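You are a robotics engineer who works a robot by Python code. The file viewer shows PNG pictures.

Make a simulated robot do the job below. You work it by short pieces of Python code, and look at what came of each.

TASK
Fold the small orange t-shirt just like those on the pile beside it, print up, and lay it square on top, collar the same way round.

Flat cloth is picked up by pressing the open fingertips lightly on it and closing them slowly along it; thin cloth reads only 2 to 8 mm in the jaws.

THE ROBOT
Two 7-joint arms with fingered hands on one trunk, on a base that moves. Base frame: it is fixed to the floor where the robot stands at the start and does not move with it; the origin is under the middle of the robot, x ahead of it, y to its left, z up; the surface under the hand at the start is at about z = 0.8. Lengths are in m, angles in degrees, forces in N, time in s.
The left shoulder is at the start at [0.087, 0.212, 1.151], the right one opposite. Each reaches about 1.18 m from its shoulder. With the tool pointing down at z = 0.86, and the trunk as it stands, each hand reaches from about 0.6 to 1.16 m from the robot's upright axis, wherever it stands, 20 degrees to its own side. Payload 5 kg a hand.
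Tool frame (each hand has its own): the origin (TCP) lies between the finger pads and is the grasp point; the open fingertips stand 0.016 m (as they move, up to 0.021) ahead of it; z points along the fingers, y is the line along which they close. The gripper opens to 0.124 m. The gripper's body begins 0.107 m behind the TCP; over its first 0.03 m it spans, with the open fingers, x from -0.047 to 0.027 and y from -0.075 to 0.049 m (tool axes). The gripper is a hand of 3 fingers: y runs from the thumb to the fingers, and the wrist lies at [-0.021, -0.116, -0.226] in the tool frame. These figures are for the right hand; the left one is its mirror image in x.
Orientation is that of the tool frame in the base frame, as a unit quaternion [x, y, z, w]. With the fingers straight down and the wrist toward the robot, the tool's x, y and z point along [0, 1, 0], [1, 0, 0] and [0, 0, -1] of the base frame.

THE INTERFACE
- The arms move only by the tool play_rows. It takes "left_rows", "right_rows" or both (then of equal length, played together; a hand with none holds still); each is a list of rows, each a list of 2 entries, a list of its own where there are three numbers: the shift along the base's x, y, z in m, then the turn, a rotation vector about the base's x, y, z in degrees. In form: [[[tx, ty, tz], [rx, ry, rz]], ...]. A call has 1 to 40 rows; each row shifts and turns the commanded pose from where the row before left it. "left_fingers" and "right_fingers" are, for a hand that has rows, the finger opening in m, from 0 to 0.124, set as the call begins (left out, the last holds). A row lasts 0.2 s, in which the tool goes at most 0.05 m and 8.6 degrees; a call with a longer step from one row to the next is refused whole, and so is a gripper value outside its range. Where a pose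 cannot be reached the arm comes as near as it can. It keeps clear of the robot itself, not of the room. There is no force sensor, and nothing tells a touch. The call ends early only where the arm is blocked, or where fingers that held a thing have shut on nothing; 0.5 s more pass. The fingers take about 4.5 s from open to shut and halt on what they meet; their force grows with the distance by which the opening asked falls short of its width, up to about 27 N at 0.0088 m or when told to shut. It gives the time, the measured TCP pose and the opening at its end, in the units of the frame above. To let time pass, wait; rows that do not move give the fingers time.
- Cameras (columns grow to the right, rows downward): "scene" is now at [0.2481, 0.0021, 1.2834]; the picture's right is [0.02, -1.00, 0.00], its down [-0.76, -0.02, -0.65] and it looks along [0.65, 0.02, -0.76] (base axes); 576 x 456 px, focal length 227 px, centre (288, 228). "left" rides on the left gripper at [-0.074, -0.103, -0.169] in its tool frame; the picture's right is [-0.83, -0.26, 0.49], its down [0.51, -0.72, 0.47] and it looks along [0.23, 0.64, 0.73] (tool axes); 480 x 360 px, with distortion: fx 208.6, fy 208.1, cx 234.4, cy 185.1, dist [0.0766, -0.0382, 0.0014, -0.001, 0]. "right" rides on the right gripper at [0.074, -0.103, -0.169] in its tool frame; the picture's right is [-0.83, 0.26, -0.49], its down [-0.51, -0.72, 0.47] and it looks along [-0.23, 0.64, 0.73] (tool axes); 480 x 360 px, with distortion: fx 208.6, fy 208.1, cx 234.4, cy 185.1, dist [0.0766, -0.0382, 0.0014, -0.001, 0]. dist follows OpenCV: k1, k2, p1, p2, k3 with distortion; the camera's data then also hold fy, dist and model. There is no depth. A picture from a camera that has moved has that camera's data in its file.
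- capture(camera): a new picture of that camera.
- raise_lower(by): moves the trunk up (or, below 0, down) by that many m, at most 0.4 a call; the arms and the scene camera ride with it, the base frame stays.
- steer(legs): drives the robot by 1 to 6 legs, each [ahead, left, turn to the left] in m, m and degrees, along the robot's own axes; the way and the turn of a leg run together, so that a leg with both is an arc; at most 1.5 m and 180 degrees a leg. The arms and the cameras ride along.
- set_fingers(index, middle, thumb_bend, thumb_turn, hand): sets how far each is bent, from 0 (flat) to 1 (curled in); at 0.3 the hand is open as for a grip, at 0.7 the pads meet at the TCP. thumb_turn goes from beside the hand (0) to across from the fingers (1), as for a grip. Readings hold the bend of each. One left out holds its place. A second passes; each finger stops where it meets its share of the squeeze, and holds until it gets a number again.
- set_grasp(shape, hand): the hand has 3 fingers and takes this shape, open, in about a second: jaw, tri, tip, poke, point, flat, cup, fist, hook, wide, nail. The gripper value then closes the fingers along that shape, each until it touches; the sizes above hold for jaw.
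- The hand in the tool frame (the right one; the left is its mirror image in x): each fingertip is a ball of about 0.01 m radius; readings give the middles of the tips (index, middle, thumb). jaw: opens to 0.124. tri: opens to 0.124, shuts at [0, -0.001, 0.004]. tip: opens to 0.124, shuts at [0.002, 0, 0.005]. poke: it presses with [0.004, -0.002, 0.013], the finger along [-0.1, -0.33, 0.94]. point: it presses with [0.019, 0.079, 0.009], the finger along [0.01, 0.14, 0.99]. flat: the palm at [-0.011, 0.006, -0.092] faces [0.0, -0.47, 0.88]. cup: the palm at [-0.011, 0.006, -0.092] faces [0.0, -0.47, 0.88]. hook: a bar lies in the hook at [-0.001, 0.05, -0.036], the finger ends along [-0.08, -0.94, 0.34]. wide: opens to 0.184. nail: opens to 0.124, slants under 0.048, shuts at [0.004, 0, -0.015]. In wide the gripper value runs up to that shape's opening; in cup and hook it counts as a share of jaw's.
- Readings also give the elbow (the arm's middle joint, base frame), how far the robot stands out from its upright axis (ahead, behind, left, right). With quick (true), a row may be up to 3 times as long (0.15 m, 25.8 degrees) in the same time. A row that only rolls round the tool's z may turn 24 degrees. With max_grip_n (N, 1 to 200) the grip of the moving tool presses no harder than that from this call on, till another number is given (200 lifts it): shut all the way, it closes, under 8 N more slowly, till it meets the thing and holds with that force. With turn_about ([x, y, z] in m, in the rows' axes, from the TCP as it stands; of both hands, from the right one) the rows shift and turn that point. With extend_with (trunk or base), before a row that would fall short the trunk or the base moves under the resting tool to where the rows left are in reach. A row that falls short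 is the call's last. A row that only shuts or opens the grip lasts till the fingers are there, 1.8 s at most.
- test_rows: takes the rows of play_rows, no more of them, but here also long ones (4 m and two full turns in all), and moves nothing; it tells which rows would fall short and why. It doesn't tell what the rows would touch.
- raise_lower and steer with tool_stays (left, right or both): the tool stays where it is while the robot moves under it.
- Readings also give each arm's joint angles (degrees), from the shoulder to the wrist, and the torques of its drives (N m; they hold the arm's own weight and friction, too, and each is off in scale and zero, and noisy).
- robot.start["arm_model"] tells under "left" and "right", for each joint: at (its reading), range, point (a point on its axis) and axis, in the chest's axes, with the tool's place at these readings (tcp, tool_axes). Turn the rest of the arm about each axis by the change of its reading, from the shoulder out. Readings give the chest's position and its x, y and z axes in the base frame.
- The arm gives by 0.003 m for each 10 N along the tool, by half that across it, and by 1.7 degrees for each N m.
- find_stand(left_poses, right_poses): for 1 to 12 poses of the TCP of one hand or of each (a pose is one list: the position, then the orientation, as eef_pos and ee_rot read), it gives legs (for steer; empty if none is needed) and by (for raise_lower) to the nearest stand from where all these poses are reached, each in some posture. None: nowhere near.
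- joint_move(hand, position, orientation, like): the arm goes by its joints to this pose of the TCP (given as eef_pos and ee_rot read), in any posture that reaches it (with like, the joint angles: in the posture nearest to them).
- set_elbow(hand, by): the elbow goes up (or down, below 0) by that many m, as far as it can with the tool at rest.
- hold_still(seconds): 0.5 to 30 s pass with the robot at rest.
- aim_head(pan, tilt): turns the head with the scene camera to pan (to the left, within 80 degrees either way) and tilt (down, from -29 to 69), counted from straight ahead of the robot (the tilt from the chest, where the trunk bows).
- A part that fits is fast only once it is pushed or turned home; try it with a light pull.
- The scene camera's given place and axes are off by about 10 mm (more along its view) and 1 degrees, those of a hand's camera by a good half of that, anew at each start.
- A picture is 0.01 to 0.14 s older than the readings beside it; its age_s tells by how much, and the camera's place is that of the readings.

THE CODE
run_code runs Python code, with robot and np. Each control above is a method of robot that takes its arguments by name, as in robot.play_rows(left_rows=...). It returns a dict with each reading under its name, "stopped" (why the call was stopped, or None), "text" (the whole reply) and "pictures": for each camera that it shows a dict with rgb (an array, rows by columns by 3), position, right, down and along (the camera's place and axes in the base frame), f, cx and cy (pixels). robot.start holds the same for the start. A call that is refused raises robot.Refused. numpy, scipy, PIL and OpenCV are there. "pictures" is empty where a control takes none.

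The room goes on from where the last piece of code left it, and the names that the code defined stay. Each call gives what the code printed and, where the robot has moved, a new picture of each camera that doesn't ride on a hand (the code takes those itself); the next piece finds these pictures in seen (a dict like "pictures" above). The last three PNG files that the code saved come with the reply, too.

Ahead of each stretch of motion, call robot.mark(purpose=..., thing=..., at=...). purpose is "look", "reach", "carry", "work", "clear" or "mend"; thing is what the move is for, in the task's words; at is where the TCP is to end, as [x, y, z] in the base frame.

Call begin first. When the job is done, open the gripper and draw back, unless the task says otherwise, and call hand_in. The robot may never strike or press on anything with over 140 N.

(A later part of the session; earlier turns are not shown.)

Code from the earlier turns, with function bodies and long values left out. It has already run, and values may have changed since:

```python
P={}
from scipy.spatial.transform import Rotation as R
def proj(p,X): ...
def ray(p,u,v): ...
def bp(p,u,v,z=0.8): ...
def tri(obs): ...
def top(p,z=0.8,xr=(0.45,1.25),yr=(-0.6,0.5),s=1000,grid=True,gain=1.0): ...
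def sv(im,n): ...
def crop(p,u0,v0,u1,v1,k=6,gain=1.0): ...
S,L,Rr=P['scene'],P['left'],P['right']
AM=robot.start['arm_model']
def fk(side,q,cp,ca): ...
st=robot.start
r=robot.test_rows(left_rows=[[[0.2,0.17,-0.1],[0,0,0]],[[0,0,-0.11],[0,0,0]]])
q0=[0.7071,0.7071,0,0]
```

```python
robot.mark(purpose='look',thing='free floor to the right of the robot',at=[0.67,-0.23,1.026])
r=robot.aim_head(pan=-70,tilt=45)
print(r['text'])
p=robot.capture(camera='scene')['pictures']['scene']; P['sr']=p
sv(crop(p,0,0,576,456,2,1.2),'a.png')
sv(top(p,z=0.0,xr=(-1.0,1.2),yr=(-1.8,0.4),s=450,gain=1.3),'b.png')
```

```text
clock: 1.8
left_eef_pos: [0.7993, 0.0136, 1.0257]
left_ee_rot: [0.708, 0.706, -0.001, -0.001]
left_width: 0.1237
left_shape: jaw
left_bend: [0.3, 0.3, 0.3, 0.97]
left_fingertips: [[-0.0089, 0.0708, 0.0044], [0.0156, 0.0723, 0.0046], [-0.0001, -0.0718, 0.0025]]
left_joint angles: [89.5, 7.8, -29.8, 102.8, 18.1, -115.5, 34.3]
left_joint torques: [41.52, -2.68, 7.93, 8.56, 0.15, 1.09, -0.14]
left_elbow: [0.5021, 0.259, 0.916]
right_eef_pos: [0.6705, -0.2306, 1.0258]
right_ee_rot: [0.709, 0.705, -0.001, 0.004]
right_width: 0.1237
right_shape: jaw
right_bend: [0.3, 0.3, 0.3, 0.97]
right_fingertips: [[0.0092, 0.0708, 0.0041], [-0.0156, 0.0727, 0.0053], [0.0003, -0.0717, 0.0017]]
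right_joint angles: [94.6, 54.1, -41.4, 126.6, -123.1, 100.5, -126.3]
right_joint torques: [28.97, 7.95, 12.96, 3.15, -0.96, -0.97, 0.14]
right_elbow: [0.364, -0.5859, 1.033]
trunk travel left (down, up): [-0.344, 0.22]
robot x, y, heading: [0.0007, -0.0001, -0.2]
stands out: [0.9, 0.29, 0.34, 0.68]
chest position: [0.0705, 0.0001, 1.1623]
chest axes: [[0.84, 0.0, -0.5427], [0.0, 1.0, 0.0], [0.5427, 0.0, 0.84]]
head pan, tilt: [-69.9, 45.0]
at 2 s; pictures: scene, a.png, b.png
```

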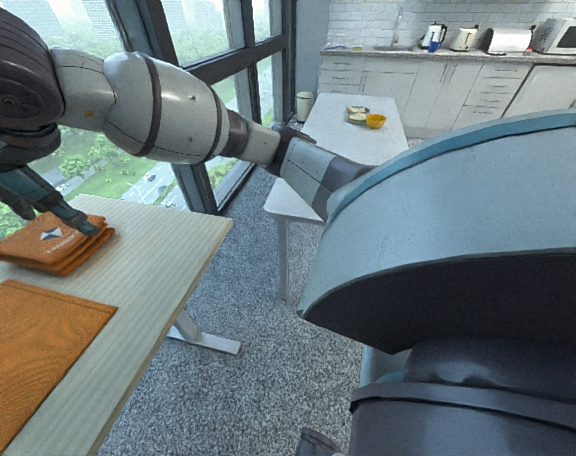

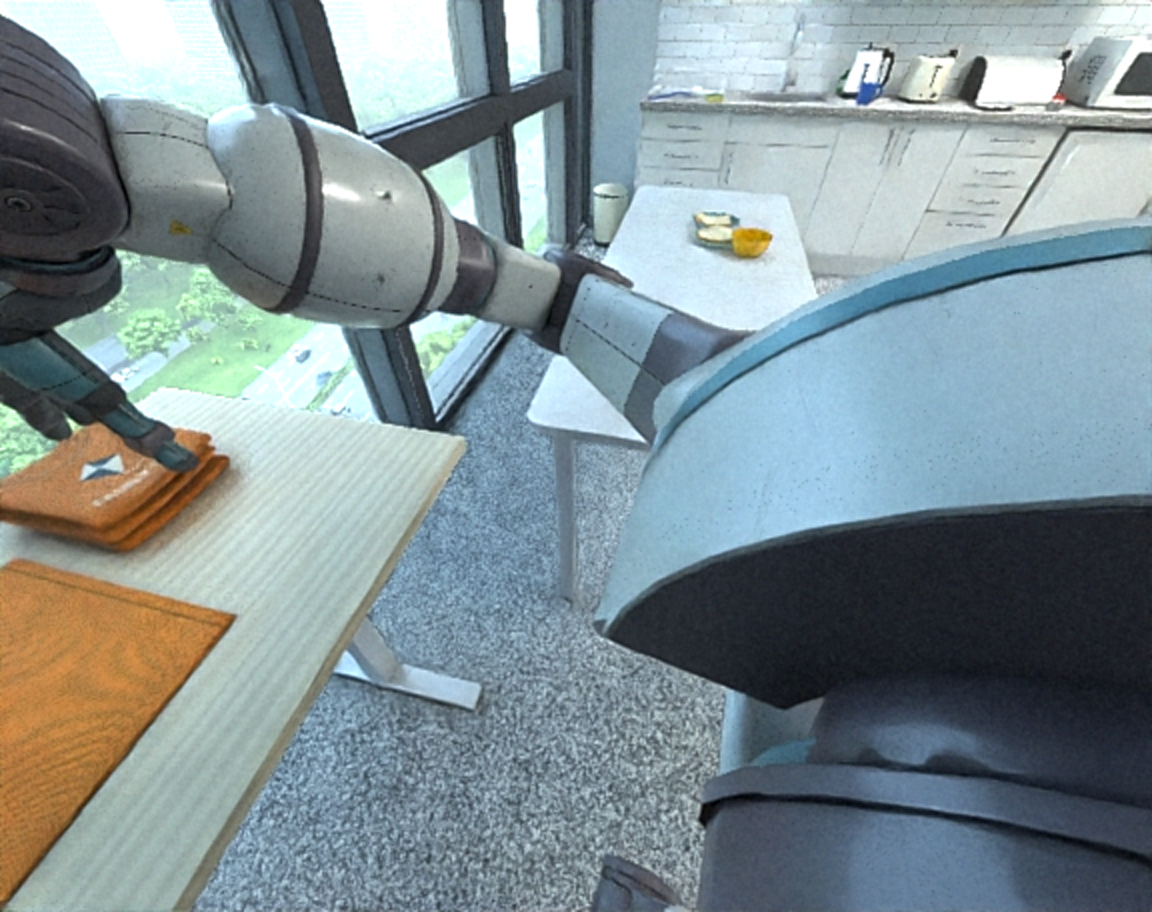

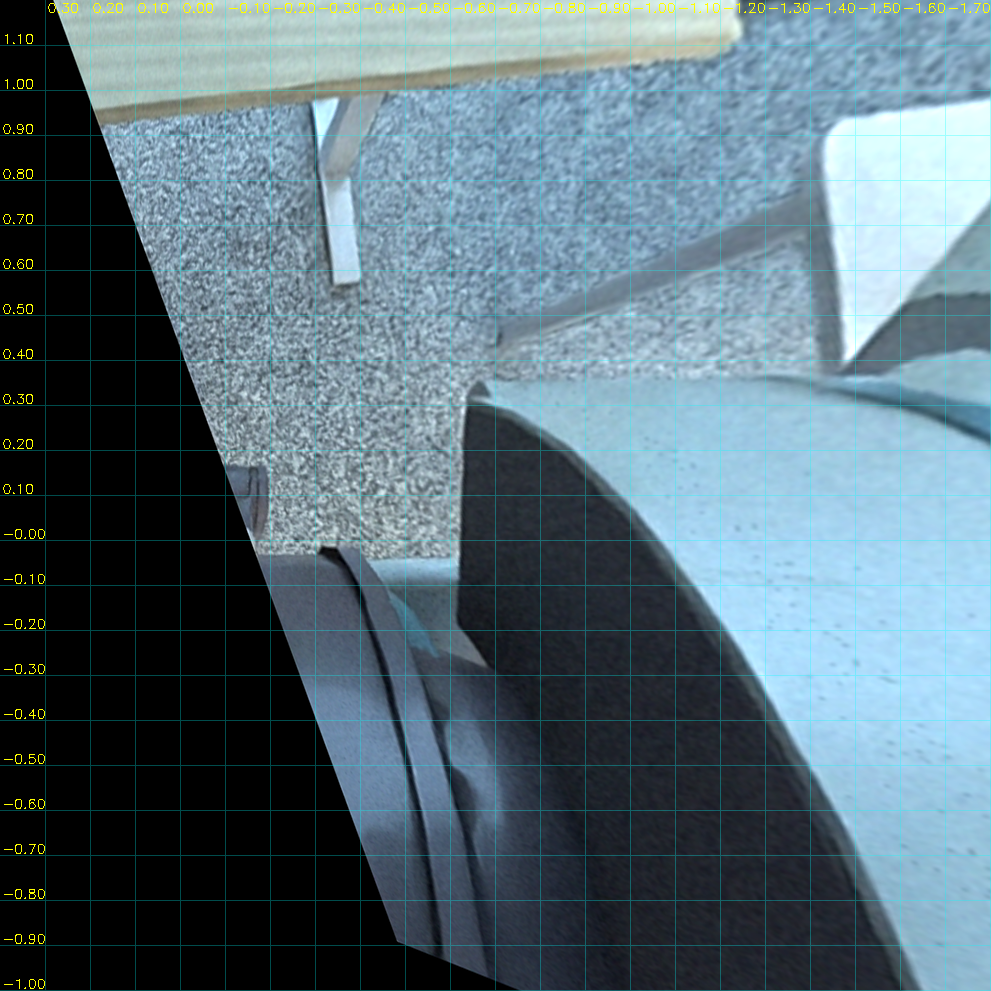

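```python
def show(r,keys=('eef_pos','ee_rot','width','joint angles','elbow')):
    print('t',r['clock'],'stopped',r['stopped'])
    for s in ['left','right']:
        print(s,[r[s+'_'+k] for k in keys])
    print('base',r['robot x, y, heading'],'chest',r['chest position'],r['chest axes'][0],'out',r['stands out'],'trunk',r['trunk travel left (down, up)'])
robot.mark(purpose='reach',thing='small orange t-shirt',at=[0.92,-0.10,1.026])
r=robot.aim_head(pan=10,tilt=52)
r=robot.steer(legs=[[0.12,-0.24,8]]); show(r)
cur=r
```

```text
t 6.9 stopped None
left [[0.9268, -0.1061, 1.0254], [0.657, 0.754, -0.001, -0.002], 0.1237, [89.5, 7.8, -29.8, 102.8, 18.1, -115.5, 34.3], [0.598, 0.0962, 0.9149]]
right [[0.8336, -0.3661, 1.0252], [0.657, 0.754, -0.001, 0.004], 0.1237, [94.6, 54.1, -41.4, 126.6, -123.1, 100.5, -126.3], [0.579, -0.76, 1.033]]
base [0.1393, -0.2276, 7.8] chest [0.2071, -0.2213, 1.1622] [0.8315, 0.1175, -0.543] out [0.9, 0.29, 0.34, 0.68] trunk [-0.344, 0.22]
at 7 s; pictures: scene
```

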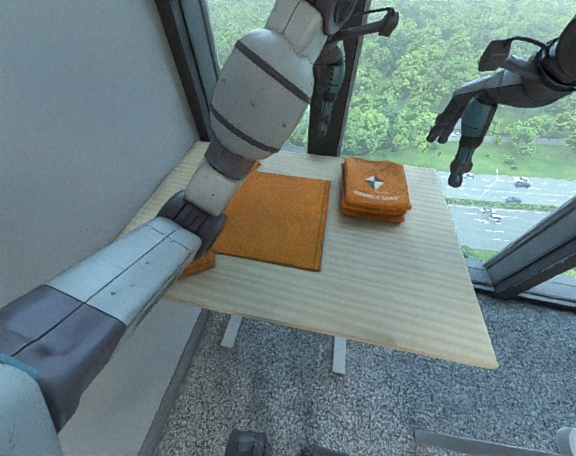

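```python
def cap(tag=None):
    o={c:robot.capture(camera=c)['pictures'][c] for c in ['scene','left','right']}
    if tag: PP[tag]=o
    return o
PP={'0':P}
o=cap('1')
robot.mark(purpose='reach',thing='small orange t-shirt',at=[0.927,-0.106,1.025])
r=robot.raise_lower(by=0.16,tool_stays='both'); show(r); cur=r
o=cap('2')
sv(crop(o['left'],0,0,480,360,2,1.6),'a.png')
sv(top(o['scene']),'b.png')
sv(top(PP['1']['scene'],z=0.855,xr=(0.75,1.12),yr=(-0.45,-0.1),s=2000),'c.png')
```

```text
t 9.7 stopped None
left [[0.9259, -0.1057, 1.0237], [0.657, 0.754, -0.002, -0.002], 0.1237, [65.9, 12.6, -36.4, 96.9, 16.3, -97.5, 37.3], [0.5028, 0.1191, 1.017]]
right [[0.8324, -0.3656, 1.0245], [0.657, 0.754, -0.002, 0.004], 0.1237, [71.0, 56.1, -53.2, 121.6, -136.4, 82.7, -124.8], [0.5069, -0.778, 1.156]]
base [0.1393, -0.2277, 7.8] chest [0.1643, -0.227, 1.3242] [0.9367, 0.1322, -0.3242] out [0.9, 0.26, 0.38, 0.68] trunk [-0.504, 0.06]
at 10 s; pictures: scene, a.png, b.png, c.png
```

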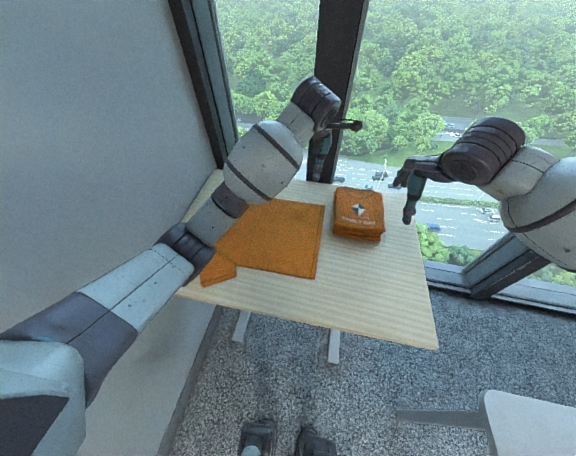

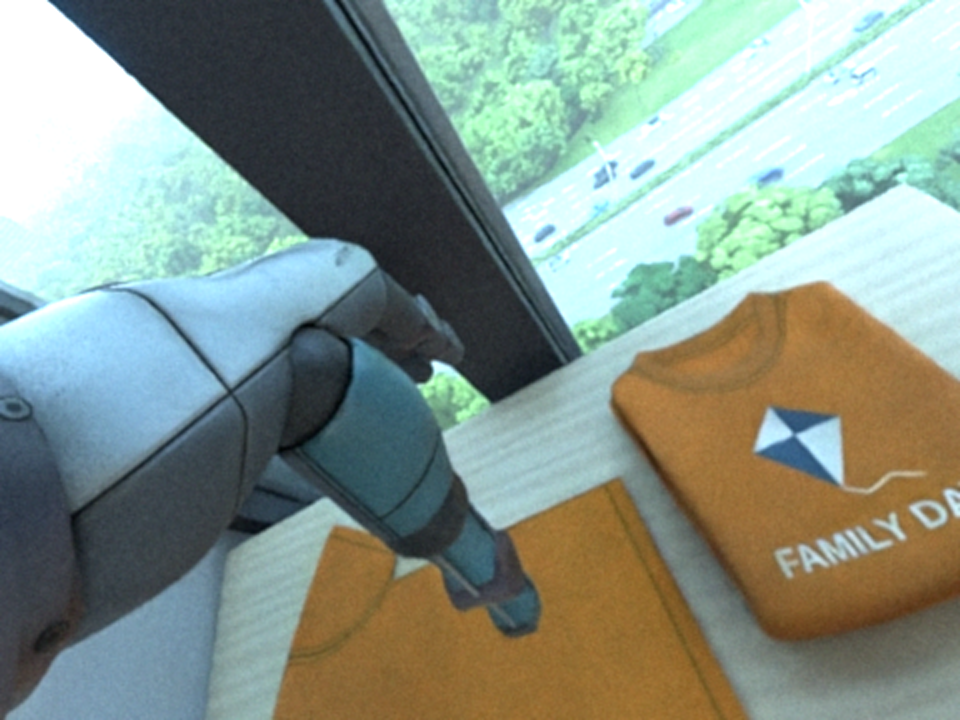

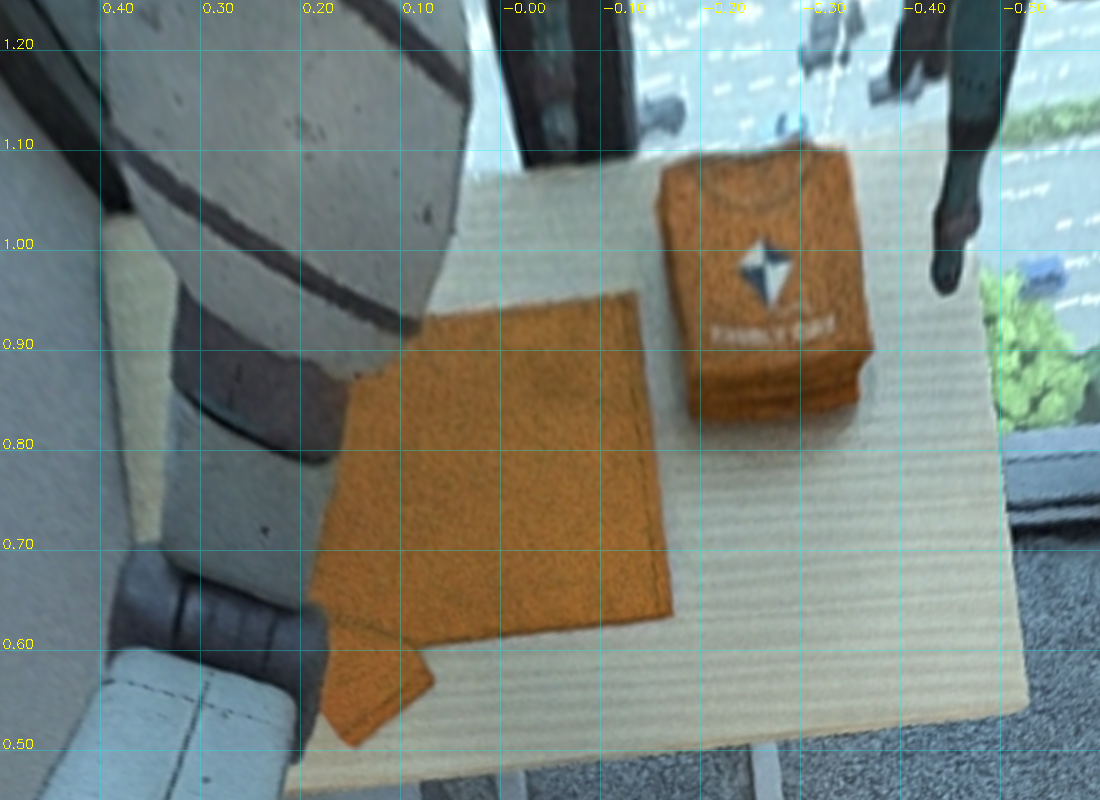

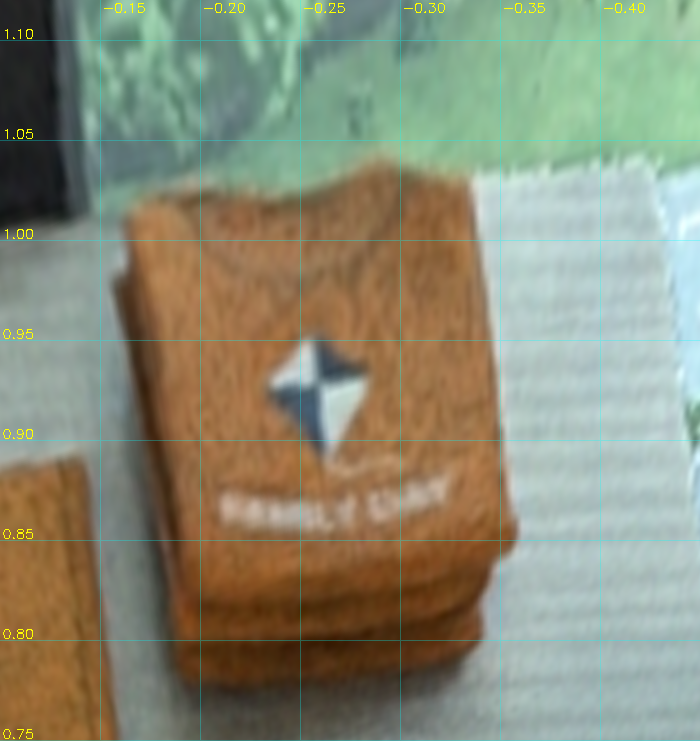

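```python
def jac(side,q,cp,ca):
    p,T,pts,axs=fk(side,q,cp,ca)
    J=np.zeros((6,7))
    for i in range(7): J[:3,i]=np.cross(axs[i],p-pts[i]); J[3:,i]=axs[i]
    return p,T,pts,J
def ik_step(side,q,cp,ca,pt,Tt,n=12,W=None):
    q=np.array(q,float); rg=np.array(AM[side]['range'])
    for _ in range(n):
        p,T,pts,J=jac(side,q,cp,ca)
        e=np.r_[pt-p,R.from_matrix(Tt@T.T).as_rotvec()]
        w=np.ones(7)
        for k in range(3):
            Jw=J*w; dq=w*(Jw.T@np.linalg.solve(Jw@Jw.T+1e-5*np.eye(6),e))
            qn=q+np.degrees(dq); bad=((qn<rg[:,0]-1)|(qn>rg[:,1]+1))&(w>0)
            if not bad.any(): break
            w[bad]=0
        q=qn
    p,T,pts,J=jac(side,q,cp,ca)
    return q,pts[3],np.linalg.norm(pt-p),np.degrees(np.linalg.norm(R.from_matrix(Tt@T.T).as_rotvec()))
def chest(yaw,pitch):
    return R.from_euler('ZY',[yaw,pitch],degrees=True).as_matrix().T
for side in ['left','right']:
    q=np.array(st[side+'_joint angles'])
    c0=np.array([0.2071,-0.2213,1.1622]); c1=np.array(cur['chest position'])
    p0,T0,_,_=fk(side,q,c0,chest(8,32.9))
    for t in np.linspace(0,1,20):
        q,el,e1,e2=ik_step(side,q,c0+(c1-c0)*t,chest(8,32.9+(18.9-32.9)*t),p0,T0)
    print(side,np.round(q,1),np.round(el,3),cur[side+'_joint angles'],cur[side+'_elbow'])
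sv(top(PP['2']['left'],gain=1.6),'a.png')
sv(top(PP['2']['left'],z=0.855,xr=(0.75,1.12),yr=(-0.45,-0.1),s=2000,gain=1.6),'b.png')
sv(top(PP['2']['right'],gain=1.6),'c.png')
```

```text
left [ 65.4  11.7 -35.3  96.7  15.3 -97.7  36.1] [0.503 0.111 1.014] [65.9, 12.6, -36.4, 96.9, 16.3, -97.5, 37.3] [0.5028, 0.1191, 1.017]
right [  71.    56.   -53.1  121.5 -136.4   82.7 -124.8] [ 0.506 -0.777  1.156] [71.0, 56.1, -53.2, 121.6, -136.4, 82.7, -124.8] [0.5069, -0.778, 1.156]
at 10 s; pictures: a.png, b.png, c.png
```

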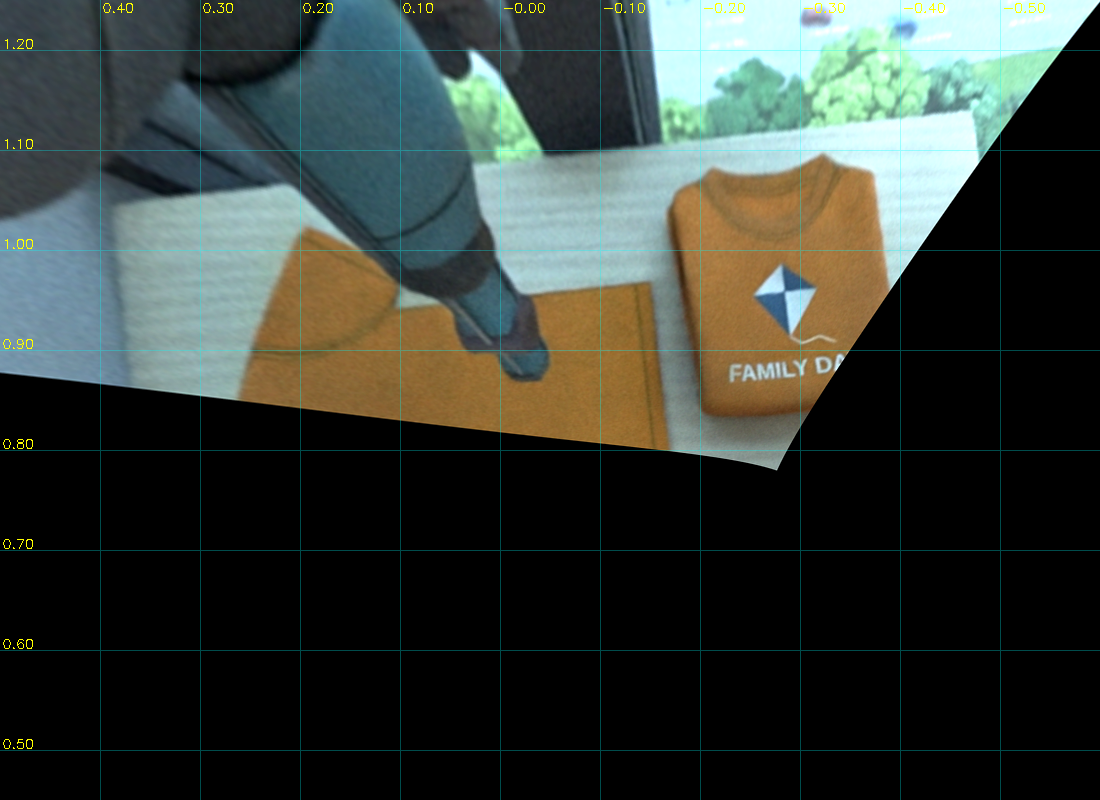

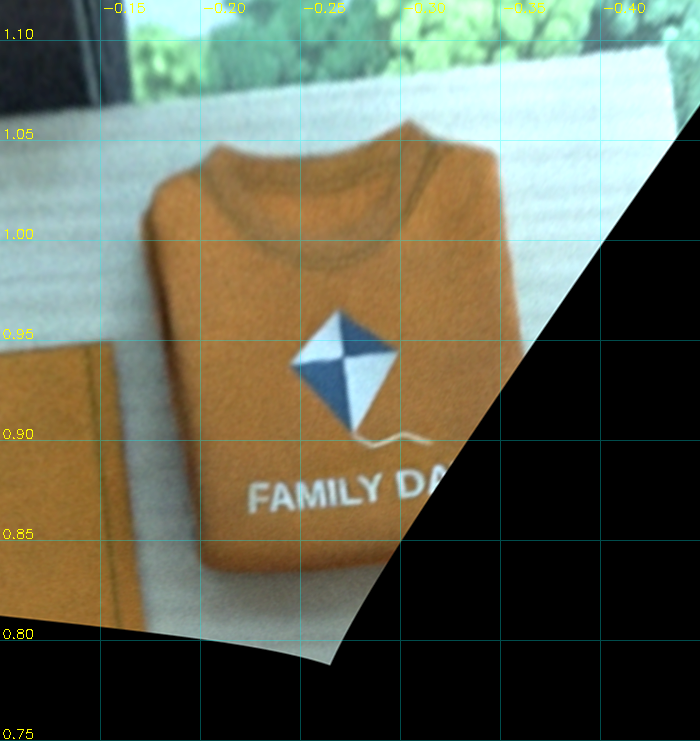

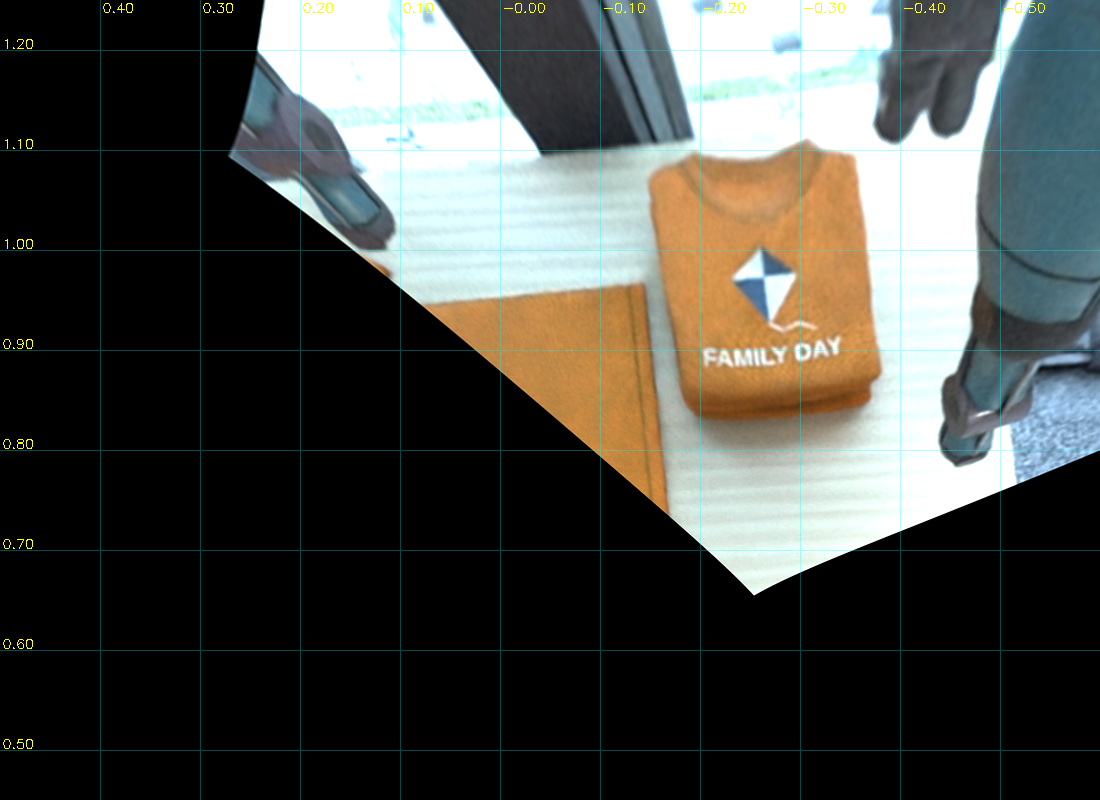

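```python
from scipy.spatial.transform import Slerp
from scipy.interpolate import CubicSpline
T0=np.array([[0,1,0],[1,0,0],[0,0,-1]],float)
O=np.array([0.800,-0.163,0.0]); ang=np.radians(5.7)
A=np.array([-np.sin(ang),np.cos(ang),0]); B=np.array([np.cos(ang),np.sin(ang),0]); Z=np.array([0,0,1.])
def W(a,b,z): return O+a*A+b*B+z*Z
def AB(p): d=np.asarray(p)-O; return np.round([d@A,d@B,d[2]],4)
def ori(yaw,tilt=0,axis=None):
    M=R.from_euler('z',yaw,degrees=True).as_matrix()@T0
    if tilt: M=R.from_rotvec(np.radians(tilt)*(A if axis is None else np.asarray(axis))).as_matrix()@M
    return M
def meas(r,s): return np.array(r[s+'_eef_pos']),R.from_quat(r[s+'_ee_rot']).as_matrix()
CMD={s:meas(cur,s) for s in ['left','right']}
def ease(n):
    t=np.arange(1,n+1)/n; return 0.5*t+0.5*(3*t**2-2*t**3) if n<4 else 3*t**2-2*t**3
def path(s,wps,n,start=None,rot_by=1.0):
    p0,M0=CMD[s] if start is None else start
    ps=[p0]+[np.array(w[0],float) for w in wps]; Ms=[M0]+[w[1] for w in wps]
    d=[max(np.linalg.norm(ps[i+1]-ps[i]),0.2*R.from_matrix(Ms[i+1]@Ms[i].T).magnitude(),1e-4) for i in range(len(wps))]
    u=np.r_[0,np.cumsum(d)]/sum(d); e=np.clip(ease(n),0,1)
    from scipy.interpolate import PchipInterpolator
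    cs=PchipInterpolator(u,np.array(ps)); sl=Slerp(u,R.from_matrix(np.array(Ms)))
    return [(cs(x),sl(min(x,u[-1])).as_matrix()) for x in e]
def rows(s,poses):
    p,M=CMD[s]; out=[]
    for p2,M2 in poses:
        out.append([[float(x) for x in p2-p],[float(x) for x in R.from_matrix(M2@M.T).as_rotvec(degrees=True)]]); p,M=p2,M2
    return out
def wall_gap(p): return (0.300+0.105*p[...,0]-p[...,1])*0.9945
def sim(s,poses,q=None,verbose=True):
    q=np.array(cur[s+'_joint angles']) if q is None else q; cp=np.array(cur['chest position']); ca=cur['chest axes']
    mw=9;mt=9;me=0;ml=999; rg=np.array(AM[s]['range'])
    for p,M in poses:
        q,el,e1,e2=ik_step(s,q,cp,ca,p,M,n=6)
        pts=fk(s,q,cp,ca)[2]
        seg=np.vstack([np.linspace(pts[1],pts[3],8),np.linspace(pts[3],pts[5],8)])
        mw=min(mw,wall_gap(seg).min()); ov=seg[seg[:,0]>0.36]; mt=min(mt,ov[:,2].min()-0.8); me=max(me,e1+e2*0.002)
        m=np.minimum(q-rg[:,0],rg[:,1]-q)
        if m.min()<ml: ml=m.min(); mj=m.argmin()+1
    if verbose: print(s,'q',np.round(q),'elbow',np.round(el,2),'wrist',np.round(pts[5],2),'wall %.3f table %.3f err %.4f lim %.0f(j%d)'%(mw,mt,me,ml,mj))
    return q
def play(L=None,Rp=None,lf=None,rf=None,quiet=False,**kw):
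    global cur
    a=dict(kw)
    if L is not None: a['left_rows']=rows('left',L)
    if Rp is not None: a['right_rows']=rows('right',Rp)
    if lf is not None: a['left_fingers']=lf
    if rf is not None: a['right_fingers']=rf
    r=robot.play_rows(**a); cur=r
    if L is not None: CMD['left']=L[-1]
    if Rp is not None: CMD['right']=Rp[-1]
    if not quiet:
        print('t',r['clock'],'stopped',r['stopped'])
        for s in ['left','right']:
            p,M=meas(r,s)
            print(s,'pos',p,'ab',AB(p),'err mm',np.round((p-CMD[s][0])*1000,1),'deg',np.round(R.from_matrix(M@CMD[s][1].T).as_rotvec(degrees=True),1),'w',r[s+'_width'],'elbow',r[s+'_elbow'])
            print('   tips',r[s+'_fingertips'],'tq',r[s+'_joint torques'])
    return r
def stepmax(rw): return max(np.linalg.norm(x[0]) for x in rw),max(np.linalg.norm(x[1]) for x in rw)
def tips(r,s):
    p,M=meas(r,s); return np.array(r[s+'_fingertips'])@M.T+p
# plan
gl=W(0.322,0.213,0.86); gr=W(0.045,0.148,0.885)
Lp=path('left',[(W(0.25,0.19,0.96),ori(18)),(gl,ori(21))],16)
Rp=path('right',[(W(0.0,0.13,0.98),ori(70)),(gr,ori(90))],16)
print(stepmax(rows('left',Lp)),stepmax(rows('right',Rp)))
ql=sim('left',Lp); qr=sim('right',Rp)
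L2=path('left',[(W(0.322,0.2,0.82),ori(21)),(W(0.322,0.087,0.91),ori(21,-18)),(W(0.322,-0.025,0.835),ori(21,-35))],24,start=Lp[-1])
R2=path('right',[(W(0.06,0.148,0.82),ori(90)),(W(0.06,0.087,0.87),ori(90,-22)),(W(0.06,0.03,0.835),ori(90,-45))],24,start=Rp[-1])
ql=sim('left',L2,ql); qr=sim('right',R2,qr)
print(ori(21,-35)[:,2])
for yl,yr in [(-9,90),(20,90),(60,90)]:
    L3=path('left',[(W(0.32,-0.1,0.92),ori(yl/2)),(W(0.322,-0.213,0.82),ori(yl))],24,start=L2[-1])
    R3=path('right',[(W(0.05,-0.05,0.9),ori(yr)),(W(0.05,-0.148,0.82),ori(yr))],24,start=R2[-1])
    a=sim('left',L3,ql); b=sim('right',R3,qr)
    L4=path('left',[(W(0.322,-0.087,0.91),ori(yl,18)),(W(0.322,0.025,0.835),ori(yl,40))],24,start=L3[-1])
    R4=path('right',[(W(0.06,-0.087,0.87),ori(yr,22)),(W(0.06,-0.03,0.835),ori(yr,45))],24,start=R3[-1])
    a=sim('left',L4,a); b=sim('right',R4,b); print()
```

```text
(np.float64(0.031213364871845433), np.float64(1.477027014203448)) (np.float64(0.0316672317886687), np.float64(8.365039669154479))
left q [ 59.  25. -27.  77.  18. -73.  32.] elbow [0.43 0.21 1.  ] wrist [0.86 0.16 1.09] wall 0.131 table 0.202 err 0.0000 lim 18(j6)
right q [ 123.   34. -121.  115.  -89.   30. -167.] elbow [ 0.65 -0.61  1.4 ] wrist [ 0.71 -0.22  1.21] wall 0.588 table 0.339 err 0.3058 lim 5(j7)
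left q [ 10.  32. -11. 118. -18. -42.  59.] elbow [0.09 0.23 0.91] wrist [0.52 0.12 0.95] wall 0.051 table 0.139 err 0.0000 lim 25(j4)
right q [  89.   37.  -99.  106. -161.   32. -172.] elbow [ 0.62 -0.64  1.17] wrist [ 0.72 -0.23  1.05] wall 0.588 table 0.228 err 0.3350 lim -0(j7)
[ 0.57074043  0.05696747 -0.81915204]
left q [  7.  69. -20. 132.  30. -51.  39.] elbow [0.09 0.42 1.13] wrist [0.45 0.18 1.05] wall -0.112 table 0.142 err 0.0000 lim 12(j4)
right q [ 112.   30. -131.  114. -116.   16. -165.] elbow [ 0.67 -0.59  1.32] wrist [ 0.67 -0.24  1.05] wall 0.596 table 0.235 err 0.0514 lim -1(j7)
left q [ 64.  36. -41.  75.  61. -96.   8.] elbow [0.41 0.29 1.05] wrist [0.85 0.22 1.08] wall -0.112 table 0.248 err 0.0000 lim 12(j4)
right q [ 124.   19. -145.  131.  -93.    2. -170.] elbow [ 0.68 -0.51  1.41] wrist [ 0.54 -0.24  1.08] wall 0.594 table 0.246 err 0.3931 lim 2(j3)

left q [  5.  52. -15. 135.  13. -76.  57.] elbow [0.06 0.35 1.02] wrist [0.44 0.12 1.05] wall -0.050 table 0.142 err 0.0000 lim 8(j4)
right q [ 112.   30. -131.  114. -116.   16. -165.] elbow [ 0.67 -0.59  1.32] wrist [ 0.67 -0.24  1.05] wall 0.596 table 0.235 err 0.0514 lim -1(j7)
left q [  60.   30.  -35.   80.   38. -108.   31.] elbow [0.42 0.25 1.02] wrist [0.85 0.16 1.08] wall -0.042 table 0.211 err 0.0000 lim 6(j6)
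right q [ 124.   19. -145.  131.  -93.    2. -170.] elbow [ 0.68 -0.51  1.41] wrist [ 0.54 -0.24  1.08] wall 0.594 table 0.246 err 0.3931 lim 2(j3)

left q [  11.   31.  -16.  134.   -9. -106.   73.] elbow [0.1  0.22 0.9 ] wrist [0.48 0.05 1.05] wall 0.037 table 0.142 err 0.0000 lim 8(j6)
right q [ 112.   30. -131.  114. -116.   16. -165.] elbow [ 0.67 -0.59  1.32] wrist [ 0.67 -0.24  1.05] wall 0.596 table 0.235 err 0.0514 lim -1(j7)
left q [  55.   -8.   11.   74.  -49. -114.   19.] elbow [ 0.47 -0.03  0.95] wrist [0.88 0.09 1.06] wall 0.091 table 0.095 err 0.0000 lim -1(j6)
right q [ 124.   19. -145.  131.  -93.    2. -170.] elbow [ 0.68 -0.51  1.41] wrist [ 0.54 -0.24  1.08] wall 0.594 table 0.246 err 0.3931 lim 2(j3)
at 10 s; pictures: none, as the robot has not moved
```

```python
from scipy.optimize import least_squares
def ik_all(s,p,M,N=60,cp=None,ca=None,seed=0):
    rng=np.random.default_rng(seed); rg=np.array(AM[s]['range']); out=[]
    cp=np.array(cur['chest position']) if cp is None else cp; ca=cur['chest axes'] if ca is None else ca
    for i in range(N):
        q=rg[:,0]+(rg[:,1]-rg[:,0])*(0.15+0.7*rng.random(7))
        def f(q):
            pp,T,_,_=fk(s,q,cp,ca); return np.r_[pp-p,0.3*R.from_matrix(T@M.T).as_rotvec()]
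        o=least_squares(f,q,bounds=(rg[:,0],rg[:,1]),max_nfev=40)
        if o.cost<1e-7: out.append((o.x,fk(s,o.x,cp,ca)[2][3]))
    return out
for p,M in [(W(0.045,0.148,0.885),ori(90))]:
    sol=ik_all('right',p,M,50)
    for q,e in sorted(sol,key=lambda x:x[0][2]): print(np.round(q),np.round(e,2))
```

```text
[ 120.   10. -147.   67.    5.   34.   91.] [ 0.69 -0.43  1.38]
[ 118.   14. -139.   67.  -10.   34.   99.] [ 0.69 -0.46  1.36]
[ 116.   16. -134.   67.  161.  -35.  -75.] [ 0.69 -0.47  1.35]
[ 115.   16. -134.   67.  161.  -35.  -75.] [ 0.69 -0.47  1.35]
[ 110.   20. -120.   67.  -39.   39.  116.] [ 0.69 -0.51  1.3 ]
[ 107.   21. -116.   67.  135.  -40.  -61.] [ 0.68 -0.51  1.29]
[ 96.  24. -94.  67. -68.  50. 128.] [ 0.67 -0.53  1.21]
[ 95.  24. -92.  67. 110. -51. -51.] [ 0.67 -0.53  1.21]
[ 90.  24. -83.  67. -78.  56. 130.] [ 0.66 -0.53  1.18]
[ 90.  24. -82.  67. -79.  56. 130.] [ 0.66 -0.53  1.17]
[ 88.  24. -78.  67. -82.  58. 131.] [ 0.65 -0.53  1.16]
[ 86.  23. -74.  67.  95. -60. -49.] [ 0.65 -0.53  1.15]
[ 85.  23. -72.  67. -87.  61. 131.] [ 0.65 -0.53  1.14]
[ 83.  22. -70.  67. -89.  63. 131.] [ 0.65 -0.53  1.13]
[ 83.  22. -69.  67. -89.  63. 131.] [ 0.64 -0.53  1.13]
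[ 81.  22. -66.  67. -92.  65. 131.] [ 0.64 -0.52  1.12]
[ 81.  21. -64.  67.  87. -66. -49.] [ 0.64 -0.52  1.11]
[ 78.  20. -59.  67. -97.  69. 131.] [ 0.63 -0.51  1.1 ]
[ 73.  16. -47.  67.  74. -75. -50.] [ 0.62 -0.49  1.06]
[ 71.  15. -43.  67.  70. -78. -51.] [ 0.61 -0.48  1.05]
[ 71.  14. -42.  67.  70. -78. -51.] [ 0.61 -0.47  1.05]
[  69.   12.  -36.   67. -115.   81.  127.] [ 0.6  -0.46  1.03]
[ 66.   9. -30.  67.  59. -85. -55.] [ 0.59 -0.44  1.02]
[  63.  -16.   12.   67.   17. -102.  -76.] [ 0.53 -0.26  1.01]
at 10 s; pictures: none, as the robot has not moved
```

```python
cp=np.array(cur['chest position']); ca=cur['chest axes']
qa=np.array(cur['right_joint angles'])
for tgt,yaw in [(W(0.045,0.148,0.885),90),(W(-0.02,0.08,0.98),70),(W(-0.08,0.03,1.0),40),(W(-0.1,0.0,1.02),10)]:
  for seed in [[83,22,-69,67,91,-63,-49],[60,20,-30,90,30,-85,0]]:
    qb,el,e1,e2=ik_step('right',seed,cp,ca,tgt,ori(yaw),n=40)
    print(np.round(tgt,2),yaw,np.round(qb),np.round(el,2),round(e1,4))
    pa=fk('right',qa,cp,ca)[0]; tr=np.array([fk('right',qa+(qb-qa)*t,cp,ca)[0] for t in np.linspace(0,1,21)])
    u=(tgt-pa)/np.linalg.norm(tgt-pa); d=tr-pa; tt=np.clip(d@u,0,np.linalg.norm(tgt-pa)); dist=np.linalg.norm(d-tt[:,None]*u,axis=1)
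    print('   max dev',dist.max().round(3),'xmax',tr[:,0].max().round(2),'ymax',tr[:,1].max().round(2),'zmin',tr[:,2].min().round(2),'zmax',tr[:,2].max().round(2))
```

```text
[ 0.94 -0.1   0.88] 90 [ 83.  22. -69.  67.  91. -63. -49.] [ 0.64 -0.53  1.13] 0.0
   max dev 0.339 xmax 1.13 ymax -0.09 zmin 0.89 zmax 1.25
[ 0.94 -0.1   0.88] 90 [ 70.  13. -39.  67.  67. -80. -52.] [ 0.6  -0.47  1.04] 0.0
   max dev 0.399 xmax 1.17 ymax -0.1 zmin 0.89 zmax 1.33
[ 0.88 -0.17  0.98] 70 [ 86.  39. -71.  95.  80. -59. -11.] [ 0.61 -0.66  1.18] 0.0
   max dev 0.32 xmax 1.03 ymax -0.11 zmin 0.98 zmax 1.3
[ 0.88 -0.17  0.98] 70 [ 61.  21. -29.  95.  57. -87. -23.] [ 0.56 -0.54  1.  ] 0.0
   max dev 0.405 xmax 1.08 ymax -0.11 zmin 0.98 zmax 1.39
[ 0.84 -0.24  1.  ] 40 [ 89.  50. -76. 113.  58. -61.  34.] [ 0.57 -0.73  1.21] 0.0
   max dev 0.309 xmax 0.95 ymax -0.12 zmin 1.0 zmax 1.29
[ 0.84 -0.24  1.  ] 40 [ 52.  24. -23. 113.  39. -93.   6.] [ 0.5  -0.58  0.96] 0.0
   max dev 0.41 xmax 1.0 ymax -0.11 zmin 1.0 zmax 1.41
[ 0.81 -0.26  1.02] 10 [ 139.   38. -137.  122.   51.  -51.   98.] [ 0.6  -0.66  1.49] 0.0
   max dev 0.313 xmax 0.83 ymax -0.02 zmin 1.02 zmax 1.2
[ 0.81 -0.26  1.02] 10 [  51.   23.  -25.  122.   20. -105.   33.] [ 0.5  -0.57  0.96] 0.0
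   max dev 0.41 xmax 0.96 ymax -0.1 zmin 1.02 zmax 1.42
at 10 s; pictures: none, as the robot has not moved
```

```python
def stand(dx,dy,dyaw):
    b=np.array(cur['robot x, y, heading']); Rz=R.from_euler('z',dyaw,degrees=True).as_matrix()
    c=np.array([b[0],b[1],0]); f=lambda p: Rz@(np.array(p)-c)+c+np.array([dx,dy,0])
    return f(cur['chest position']),(Rz@np.array(cur['chest axes']).T).T,f,Rz
def sim2(s,poses,q,cp,ca):
    mw=9;mt=9;me=0;ml=999; rg=np.array(AM[s]['range']); mj=0
    for p,M in poses:
        q,el,e1,e2=ik_step(s,q,cp,ca,p,M,n=3)
        pts=fk(s,q,cp,ca)[2]
        seg=np.vstack([np.linspace(pts[1],pts[3],8),np.linspace(pts[3],pts[5],8)])
        mw=min(mw,wall_gap(seg).min()); ov=seg[seg[:,0]>0.36]
        if len(ov): mt=min(mt,ov[:,2].min()-0.8)
        me=max(me,e1+e2*0.002); m=np.minimum(q-rg[:,0],rg[:,1]-q)
        if m.min()<ml: ml=m.min(); mj=m.argmin()+1
    return q,'wall %.3f tab %.3f err %.3f lim %.0f(j%d)'%(mw,mt,me,ml,mj)
for dx,dy,dyaw in [(-0.08,0,0),(-0.08,-0.06,0),(-0.08,-0.1,8),(-0.05,-0.12,12),(-0.12,-0.06,0),(-0.08,-0.06,-8),(-0.06,-0.14,0)]:
    cp,ca,f,Rz=stand(dx,dy,dyaw); s0=(f(CMD['left'][0]),Rz@CMD['left'][1])
    a=path('left',[(W(0.322,0.2,0.82),ori(21))],10,start=s0)
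    b=path('left',[(W(0.322,0.087,0.91),ori(21,-18)),(W(0.322,-0.025,0.835),ori(21,-35))],10,start=a[-1])
    c=path('left',[(W(0.32,-0.1,0.92),ori(10)),(W(0.322,-0.213,0.82),ori(0))],10,start=b[-1])
    d=path('left',[(W(0.322,-0.087,0.91),ori(0,18)),(W(0.322,0.025,0.835),ori(0,35))],10,start=c[-1])
    q=np.array(cur['left_joint angles']); print(dx,dy,dyaw)
    for seg in [a,b,c,d]:
        q,t=sim2('left',seg,q,cp,ca); print('   ',np.round(q),t)
```

```text
-0.08 0 0
    [ 66.  19. -30.  57.  17. -63.  29.] wall 0.165 tab 0.208 err 0.000 lim 18(j6)
    [ 21.  31. -17. 109. -16. -42.  59.] wall 0.063 tab 0.138 err 0.000 lim 35(j4)
    [ 19.  56. -22. 125.  29. -63.  37.] wall -0.068 tab 0.154 err 0.000 lim 19(j4)
    [ 69.  29. -40.  65.  50. -94.  11.] wall -0.067 tab 0.254 err 0.000 lim 19(j4)
-0.08 -0.06 0
    [ 68.  21. -28.  53.  20. -60.  24.] wall 0.206 tab 0.209 err 0.000 lim 18(j6)
    [ 20.  32. -11. 106.  -9. -37.  53.] wall 0.103 tab 0.140 err 0.000 lim 38(j4)
    [ 16.  61. -18. 122.  35. -57.  34.] wall -0.033 tab 0.156 err 0.000 lim 22(j4)
    [ 70.  31. -40.  60.  52. -92.   5.] wall -0.033 tab 0.257 err 0.000 lim 22(j6)
-0.08 -0.1 8
    [ 76.  12. -32.  38.  23. -53.  17.] wall 0.232 tab 0.216 err 0.000 lim 19(j6)
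    [ 28.  30. -17. 100.  -2. -34.  44.] wall 0.152 tab 0.140 err 0.000 lim 37(j2)
    [ 29.  56. -27. 115.  40. -58.  24.] wall 0.021 tab 0.155 err 0.000 lim 28(j4)
    [ 78.  22. -45.  47.  51. -88.  -2.] wall 0.021 tab 0.255 err 0.000 lim 24(j6)
-0.05 -0.12 12
    [ 75.  11. -33.  41.  23. -54.  16.] wall 0.232 tab 0.216 err 0.000 lim 19(j6)
    [ 28.  29. -18. 101.   2. -33.  40.] wall 0.171 tab 0.140 err 0.000 lim 36(j2)
    [ 30.  56. -28. 115.  42. -57.  20.] wall 0.044 tab 0.155 err 0.000 lim 28(j4)
    [ 78.  21. -47.  49.  52. -89.  -3.] wall 0.044 tab 0.255 err 0.000 lim 24(j6)
-0.12 -0.06 0
    [ 75.  17. -29.  39.  21. -54.  21.] wall 0.221 tab 0.214 err 0.000 lim 19(j6)
    [ 26.  31. -13. 101.  -9. -37.  52.] wall 0.112 tab 0.141 err 0.000 lim 41(j2)
    [ 23.  58. -22. 117.  36. -59.  31.] wall -0.024 tab 0.156 err 0.000 lim 27(j4)
    [ 76.  27. -41.  48.  51. -89.   1.] wall -0.023 tab 0.257 err 0.000 lim 24(j6)
-0.08 -0.06 -8
    [ 61.  30. -22.  61.  22. -62.  26.] wall 0.190 tab 0.201 err 0.000 lim 18(j6)
    [ 11.  34.  -1. 110. -10. -38.  56.] wall 0.084 tab 0.144 err 0.000 lim 34(j4)
    [ -6.  65.   1. 124.  34. -52.  40.] wall -0.051 tab 0.160 err 0.000 lim 19(j4)
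    [ 63.  42. -35.  67.  55. -92.   9.] wall -0.055 tab 0.257 err 0.000 lim 20(j4)
-0.06 -0.14 0
    [ 68.  26. -26.  50.  25. -57.  17.] wall 0.232 tab 0.209 err 0.000 lim 18(j6)
    [ 17.  35.  -3. 104.   2. -31.  44.] wall 0.155 tab 0.144 err 0.000 lim 40(j4)
    [  6.  69.  -9. 117.  43. -47.  29.] wall 0.019 tab 0.161 err 0.000 lim 26(j4)
    [ 71.  36. -39.  56.  54. -90.  -1.] wall 0.018 tab 0.257 err 0.000 lim 24(j6)
at 10 s; pictures: none, as the robot has not moved
```

```python
def swivel(s,q,dz,cp,ca):
    q=np.array(q,float); p0,M0,pts,J=jac(s,q,cp,ca); z0=pts[3][2]
    for i in range(200):
        p,M,pts,J=jac(s,q,cp,ca)
        if abs(pts[3][2]-z0)>=abs(dz): break
        n=np.linalg.svd(J)[2][-1]
        d=fk(s,q+n,cp,ca)[2][3][2]-pts[3][2]
        if abs(d)<2e-4: break
        q=ik_step(s,q+n*np.sign(d*dz),cp,ca,p0,M0,n=2)[0]
    return q
for dx,dy,dyaw in [(0,0,0),(-0.07,-0.06,0),(-0.06,-0.1,8)]:
  for dz in [0,-0.04]:
   for y1,y2 in [(21,0),(21,25),(45,45)]:
    cp,ca,f,Rz=stand(dx,dy,dyaw); s0=(f(CMD['left'][0]),Rz@CMD['left'][1])
    a=path('left',[(W(0.322,0.2,0.82),ori(y1))],8,start=s0)
    b=path('left',[(W(0.322,0.087,0.91),ori(y1,-18)),(W(0.322,-0.025,0.835),ori(y1,-35))],8,start=a[-1])
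    c=path('left',[(W(0.32,-0.1,0.92),ori(y2)),(W(0.322,-0.213,0.82),ori(y2))],8,start=b[-1])
    d=path('left',[(W(0.322,-0.087,0.91),ori(y2,18)),(W(0.322,0.025,0.835),ori(y2,35))],8,start=c[-1])
    q=np.array(cur['left_joint angles']); out=[]
    for i,seg in enumerate([a,b,c,d]):
        q,t=sim2('left',seg,q,cp,ca); out.append(t.replace('wall','w').replace('tab','t').replace('err','e'))
        if i==0 and dz: q=swivel('left',q,dz,cp,ca)
    print(dx,dy,dyaw,dz,y1,y2,' | '.join(out[1:]))
```

```text
0 0 0 0 21 0 w 0.044 t 0.141 e 0.000 lim 25(j4) | w -0.105 t 0.165 e 0.000 lim 10(j4) | w -0.104 t 0.246 e 0.000 lim 11(j4)
0 0 0 0 21 25 w 0.044 t 0.141 e 0.000 lim 25(j4) | w -0.012 t 0.164 e 0.000 lim 8(j4) | w -0.012 t 0.194 e 0.000 lim 4(j6)
0 0 0 0 45 45 w 0.070 t 0.139 e 0.000 lim 25(j4) | w 0.023 t 0.157 e 0.000 lim 7(j6) | w -0.034 t 0.226 e 0.000 lim 0(j6)
0 0 0 -0.04 21 0 w 0.176 t 0.125 e 0.000 lim 25(j4) | w 0.014 t 0.146 e 0.000 lim 10(j4) | w 0.010 t 0.194 e 0.000 lim 11(j4)
0 0 0 -0.04 21 25 w 0.176 t 0.125 e 0.000 lim 25(j4) | w 0.150 t 0.145 e 0.000 lim 8(j4) | w 0.069 t 0.172 e 0.000 lim 0(j6)
0 0 0 -0.04 45 45 w 0.268 t 0.096 e 0.000 lim 25(j4) | w 0.242 t 0.146 e 0.000 lim 8(j4) | w 0.236 t 0.110 e 0.000 lim 0(j6)
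-0.07 -0.06 0 0 21 0 w 0.101 t 0.141 e 0.000 lim 36(j4) | w -0.053 t 0.165 e 0.000 lim 21(j4) | w -0.052 t 0.262 e 0.000 lim 22(j4)
-0.07 -0.06 0 0 21 25 w 0.101 t 0.141 e 0.000 lim 36(j4) | w 0.030 t 0.164 e 0.000 lim 18(j4) | w 0.030 t 0.240 e 0.000 lim 11(j6)
-0.07 -0.06 0 0 45 45 w 0.124 t 0.147 e 0.000 lim 35(j4) | w 0.061 t 0.168 e 0.000 lim 14(j6) | w 0.063 t 0.225 e 0.000 lim 1(j6)
-0.07 -0.06 0 -0.04 21 0 w 0.231 t 0.121 e 0.000 lim 30(j2) | w 0.158 t 0.141 e 0.000 lim 21(j4) | w 0.148 t 0.209 e 0.000 lim 9(j6)
-0.07 -0.06 0 -0.04 21 25 w 0.231 t 0.121 e 0.000 lim 30(j2) | w 0.232 t 0.141 e 0.000 lim 18(j6) | w 0.238 t 0.156 e 0.000 lim 3(j6)
-0.07 -0.06 0 -0.04 45 45 w 0.278 t 0.121 e 0.000 lim 28(j2) | w 0.277 t 0.126 e 0.000 lim 13(j6) | w 0.269 t 0.152 e 0.000 lim 0(j6)
-0.06 -0.1 8 0 21 0 w 0.147 t 0.140 e 0.000 lim 40(j2) | w -0.001 t 0.164 e 0.000 lim 26(j4) | w -0.001 t 0.262 e 0.000 lim 25(j6)
-0.06 -0.1 8 0 21 25 w 0.147 t 0.140 e 0.000 lim 40(j2) | w 0.078 t 0.163 e 0.000 lim 23(j4) | w 0.078 t 0.251 e 0.000 lim 13(j6)
-0.06 -0.1 8 0 45 45 w 0.170 t 0.145 e 0.000 lim 36(j2) | w 0.103 t 0.167 e 0.000 lim 17(j6) | w 0.104 t 0.233 e 0.000 lim 4(j6)
-0.06 -0.1 8 -0.04 21 0 w 0.231 t 0.120 e 0.000 lim 28(j2) | w 0.185 t 0.143 e 0.000 lim 26(j4) | w 0.175 t 0.227 e 0.000 lim 12(j6)
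-0.06 -0.1 8 -0.04 21 25 w 0.231 t 0.120 e 0.000 lim 28(j2) | w 0.232 t 0.143 e 0.000 lim 20(j6) | w 0.238 t 0.176 e 0.000 lim 6(j6)
-0.06 -0.1 8 -0.04 45 45 w 0.278 t 0.112 e 0.000 lim 25(j2) | w 0.277 t 0.128 e 0.000 lim 16(j6) | w 0.277 t 0.177 e 0.000 lim 2(j6)
at 10 s; pictures: none, as the robot has not moved
```

```python
gl=W(0.322,0.212,0.865)
Lp=path('left',[(W(0.26,0.19,0.95),ori(18)),(gl,ori(21))],12)
print(stepmax(rows('left',Lp))); q=sim('left',Lp)
robot.mark(purpose='reach',thing='far sleeve of the small orange t-shirt',at=[float(x) for x in gl])
r=play(L=Lp,lf=0.046)
r=robot.set_elbow(hand='left',by=-0.045); cur=r; show(r)
o=cap('3')
sv(crop(o['left'],0,0,480,360,2,1.6),'a.png')
sv(top(o['left'],z=0.802,xr=(0.8,1.15),yr=(-0.15,0.35),s=2000,gain=1.6),'b.png')
```

```text
(np.float64(0.04134868658982871), np.float64(1.8294506827277057))
left q [ 59.  25. -27.  77.  18. -73.  32.] elbow [0.43 0.21 1.  ] wrist [0.86 0.16 1.09] wall 0.129 table 0.202 err 0.0000 lim 18(j6)
t 12.6 stopped None
left pos [0.9792 0.1788 0.8672] ab [0.3223 0.2123 0.8672] err mm [0.2 0.3 2.2] deg [ 0.  -0.2  0. ] w 0.0456 elbow [0.4328, 0.215, 1.002]
   tips [[-0.0083, 0.0319, 0.0051], [0.0151, 0.0321, 0.0047], [-0.0001, -0.0339, 0.0046]] tq [40.16, 8.2, 8.91, 14.39, 0.17, 1.33, -0.19]
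right pos [ 0.8329 -0.3658  1.0258] ab [-0.2051  0.0126  1.0258] err mm [ 0.5 -0.2  1.3] deg [ 0.1 -0.1  0. ] w 0.1237 elbow [0.5069, -0.778, 1.156]
   tips [[0.0092, 0.0708, 0.0041], [-0.0156, 0.0727, 0.0053], [0.0003, -0.0717, 0.0017]] tq [27.97, 10.24, 14.55, 6.51, -1.03, -0.99, 0.16]
t 13.9 stopped None
left [[0.9791, 0.1784, 0.8669], [0.566, 0.824, 0.0, 0.002], 0.0456, [54.9, 12.9, -8.4, 77.4, 5.2, -76.2, 17.8], [0.4401, 0.1279, 0.9599]]
right [[0.833, -0.3655, 1.0259], [0.657, 0.754, -0.001, 0.004], 0.1237, [71.1, 56.1, -53.2, 121.7, -136.4, 82.7, -124.7], [0.5069, -0.778, 1.156]]
base [0.1393, -0.2277, 7.8] chest [0.1646, -0.2268, 1.3242] [0.9367, 0.1322, -0.3244] out [0.97, 0.26, 0.39, 0.68] trunk [-0.504, 0.06]
at 14 s; pictures: scene, a.png, b.png
```

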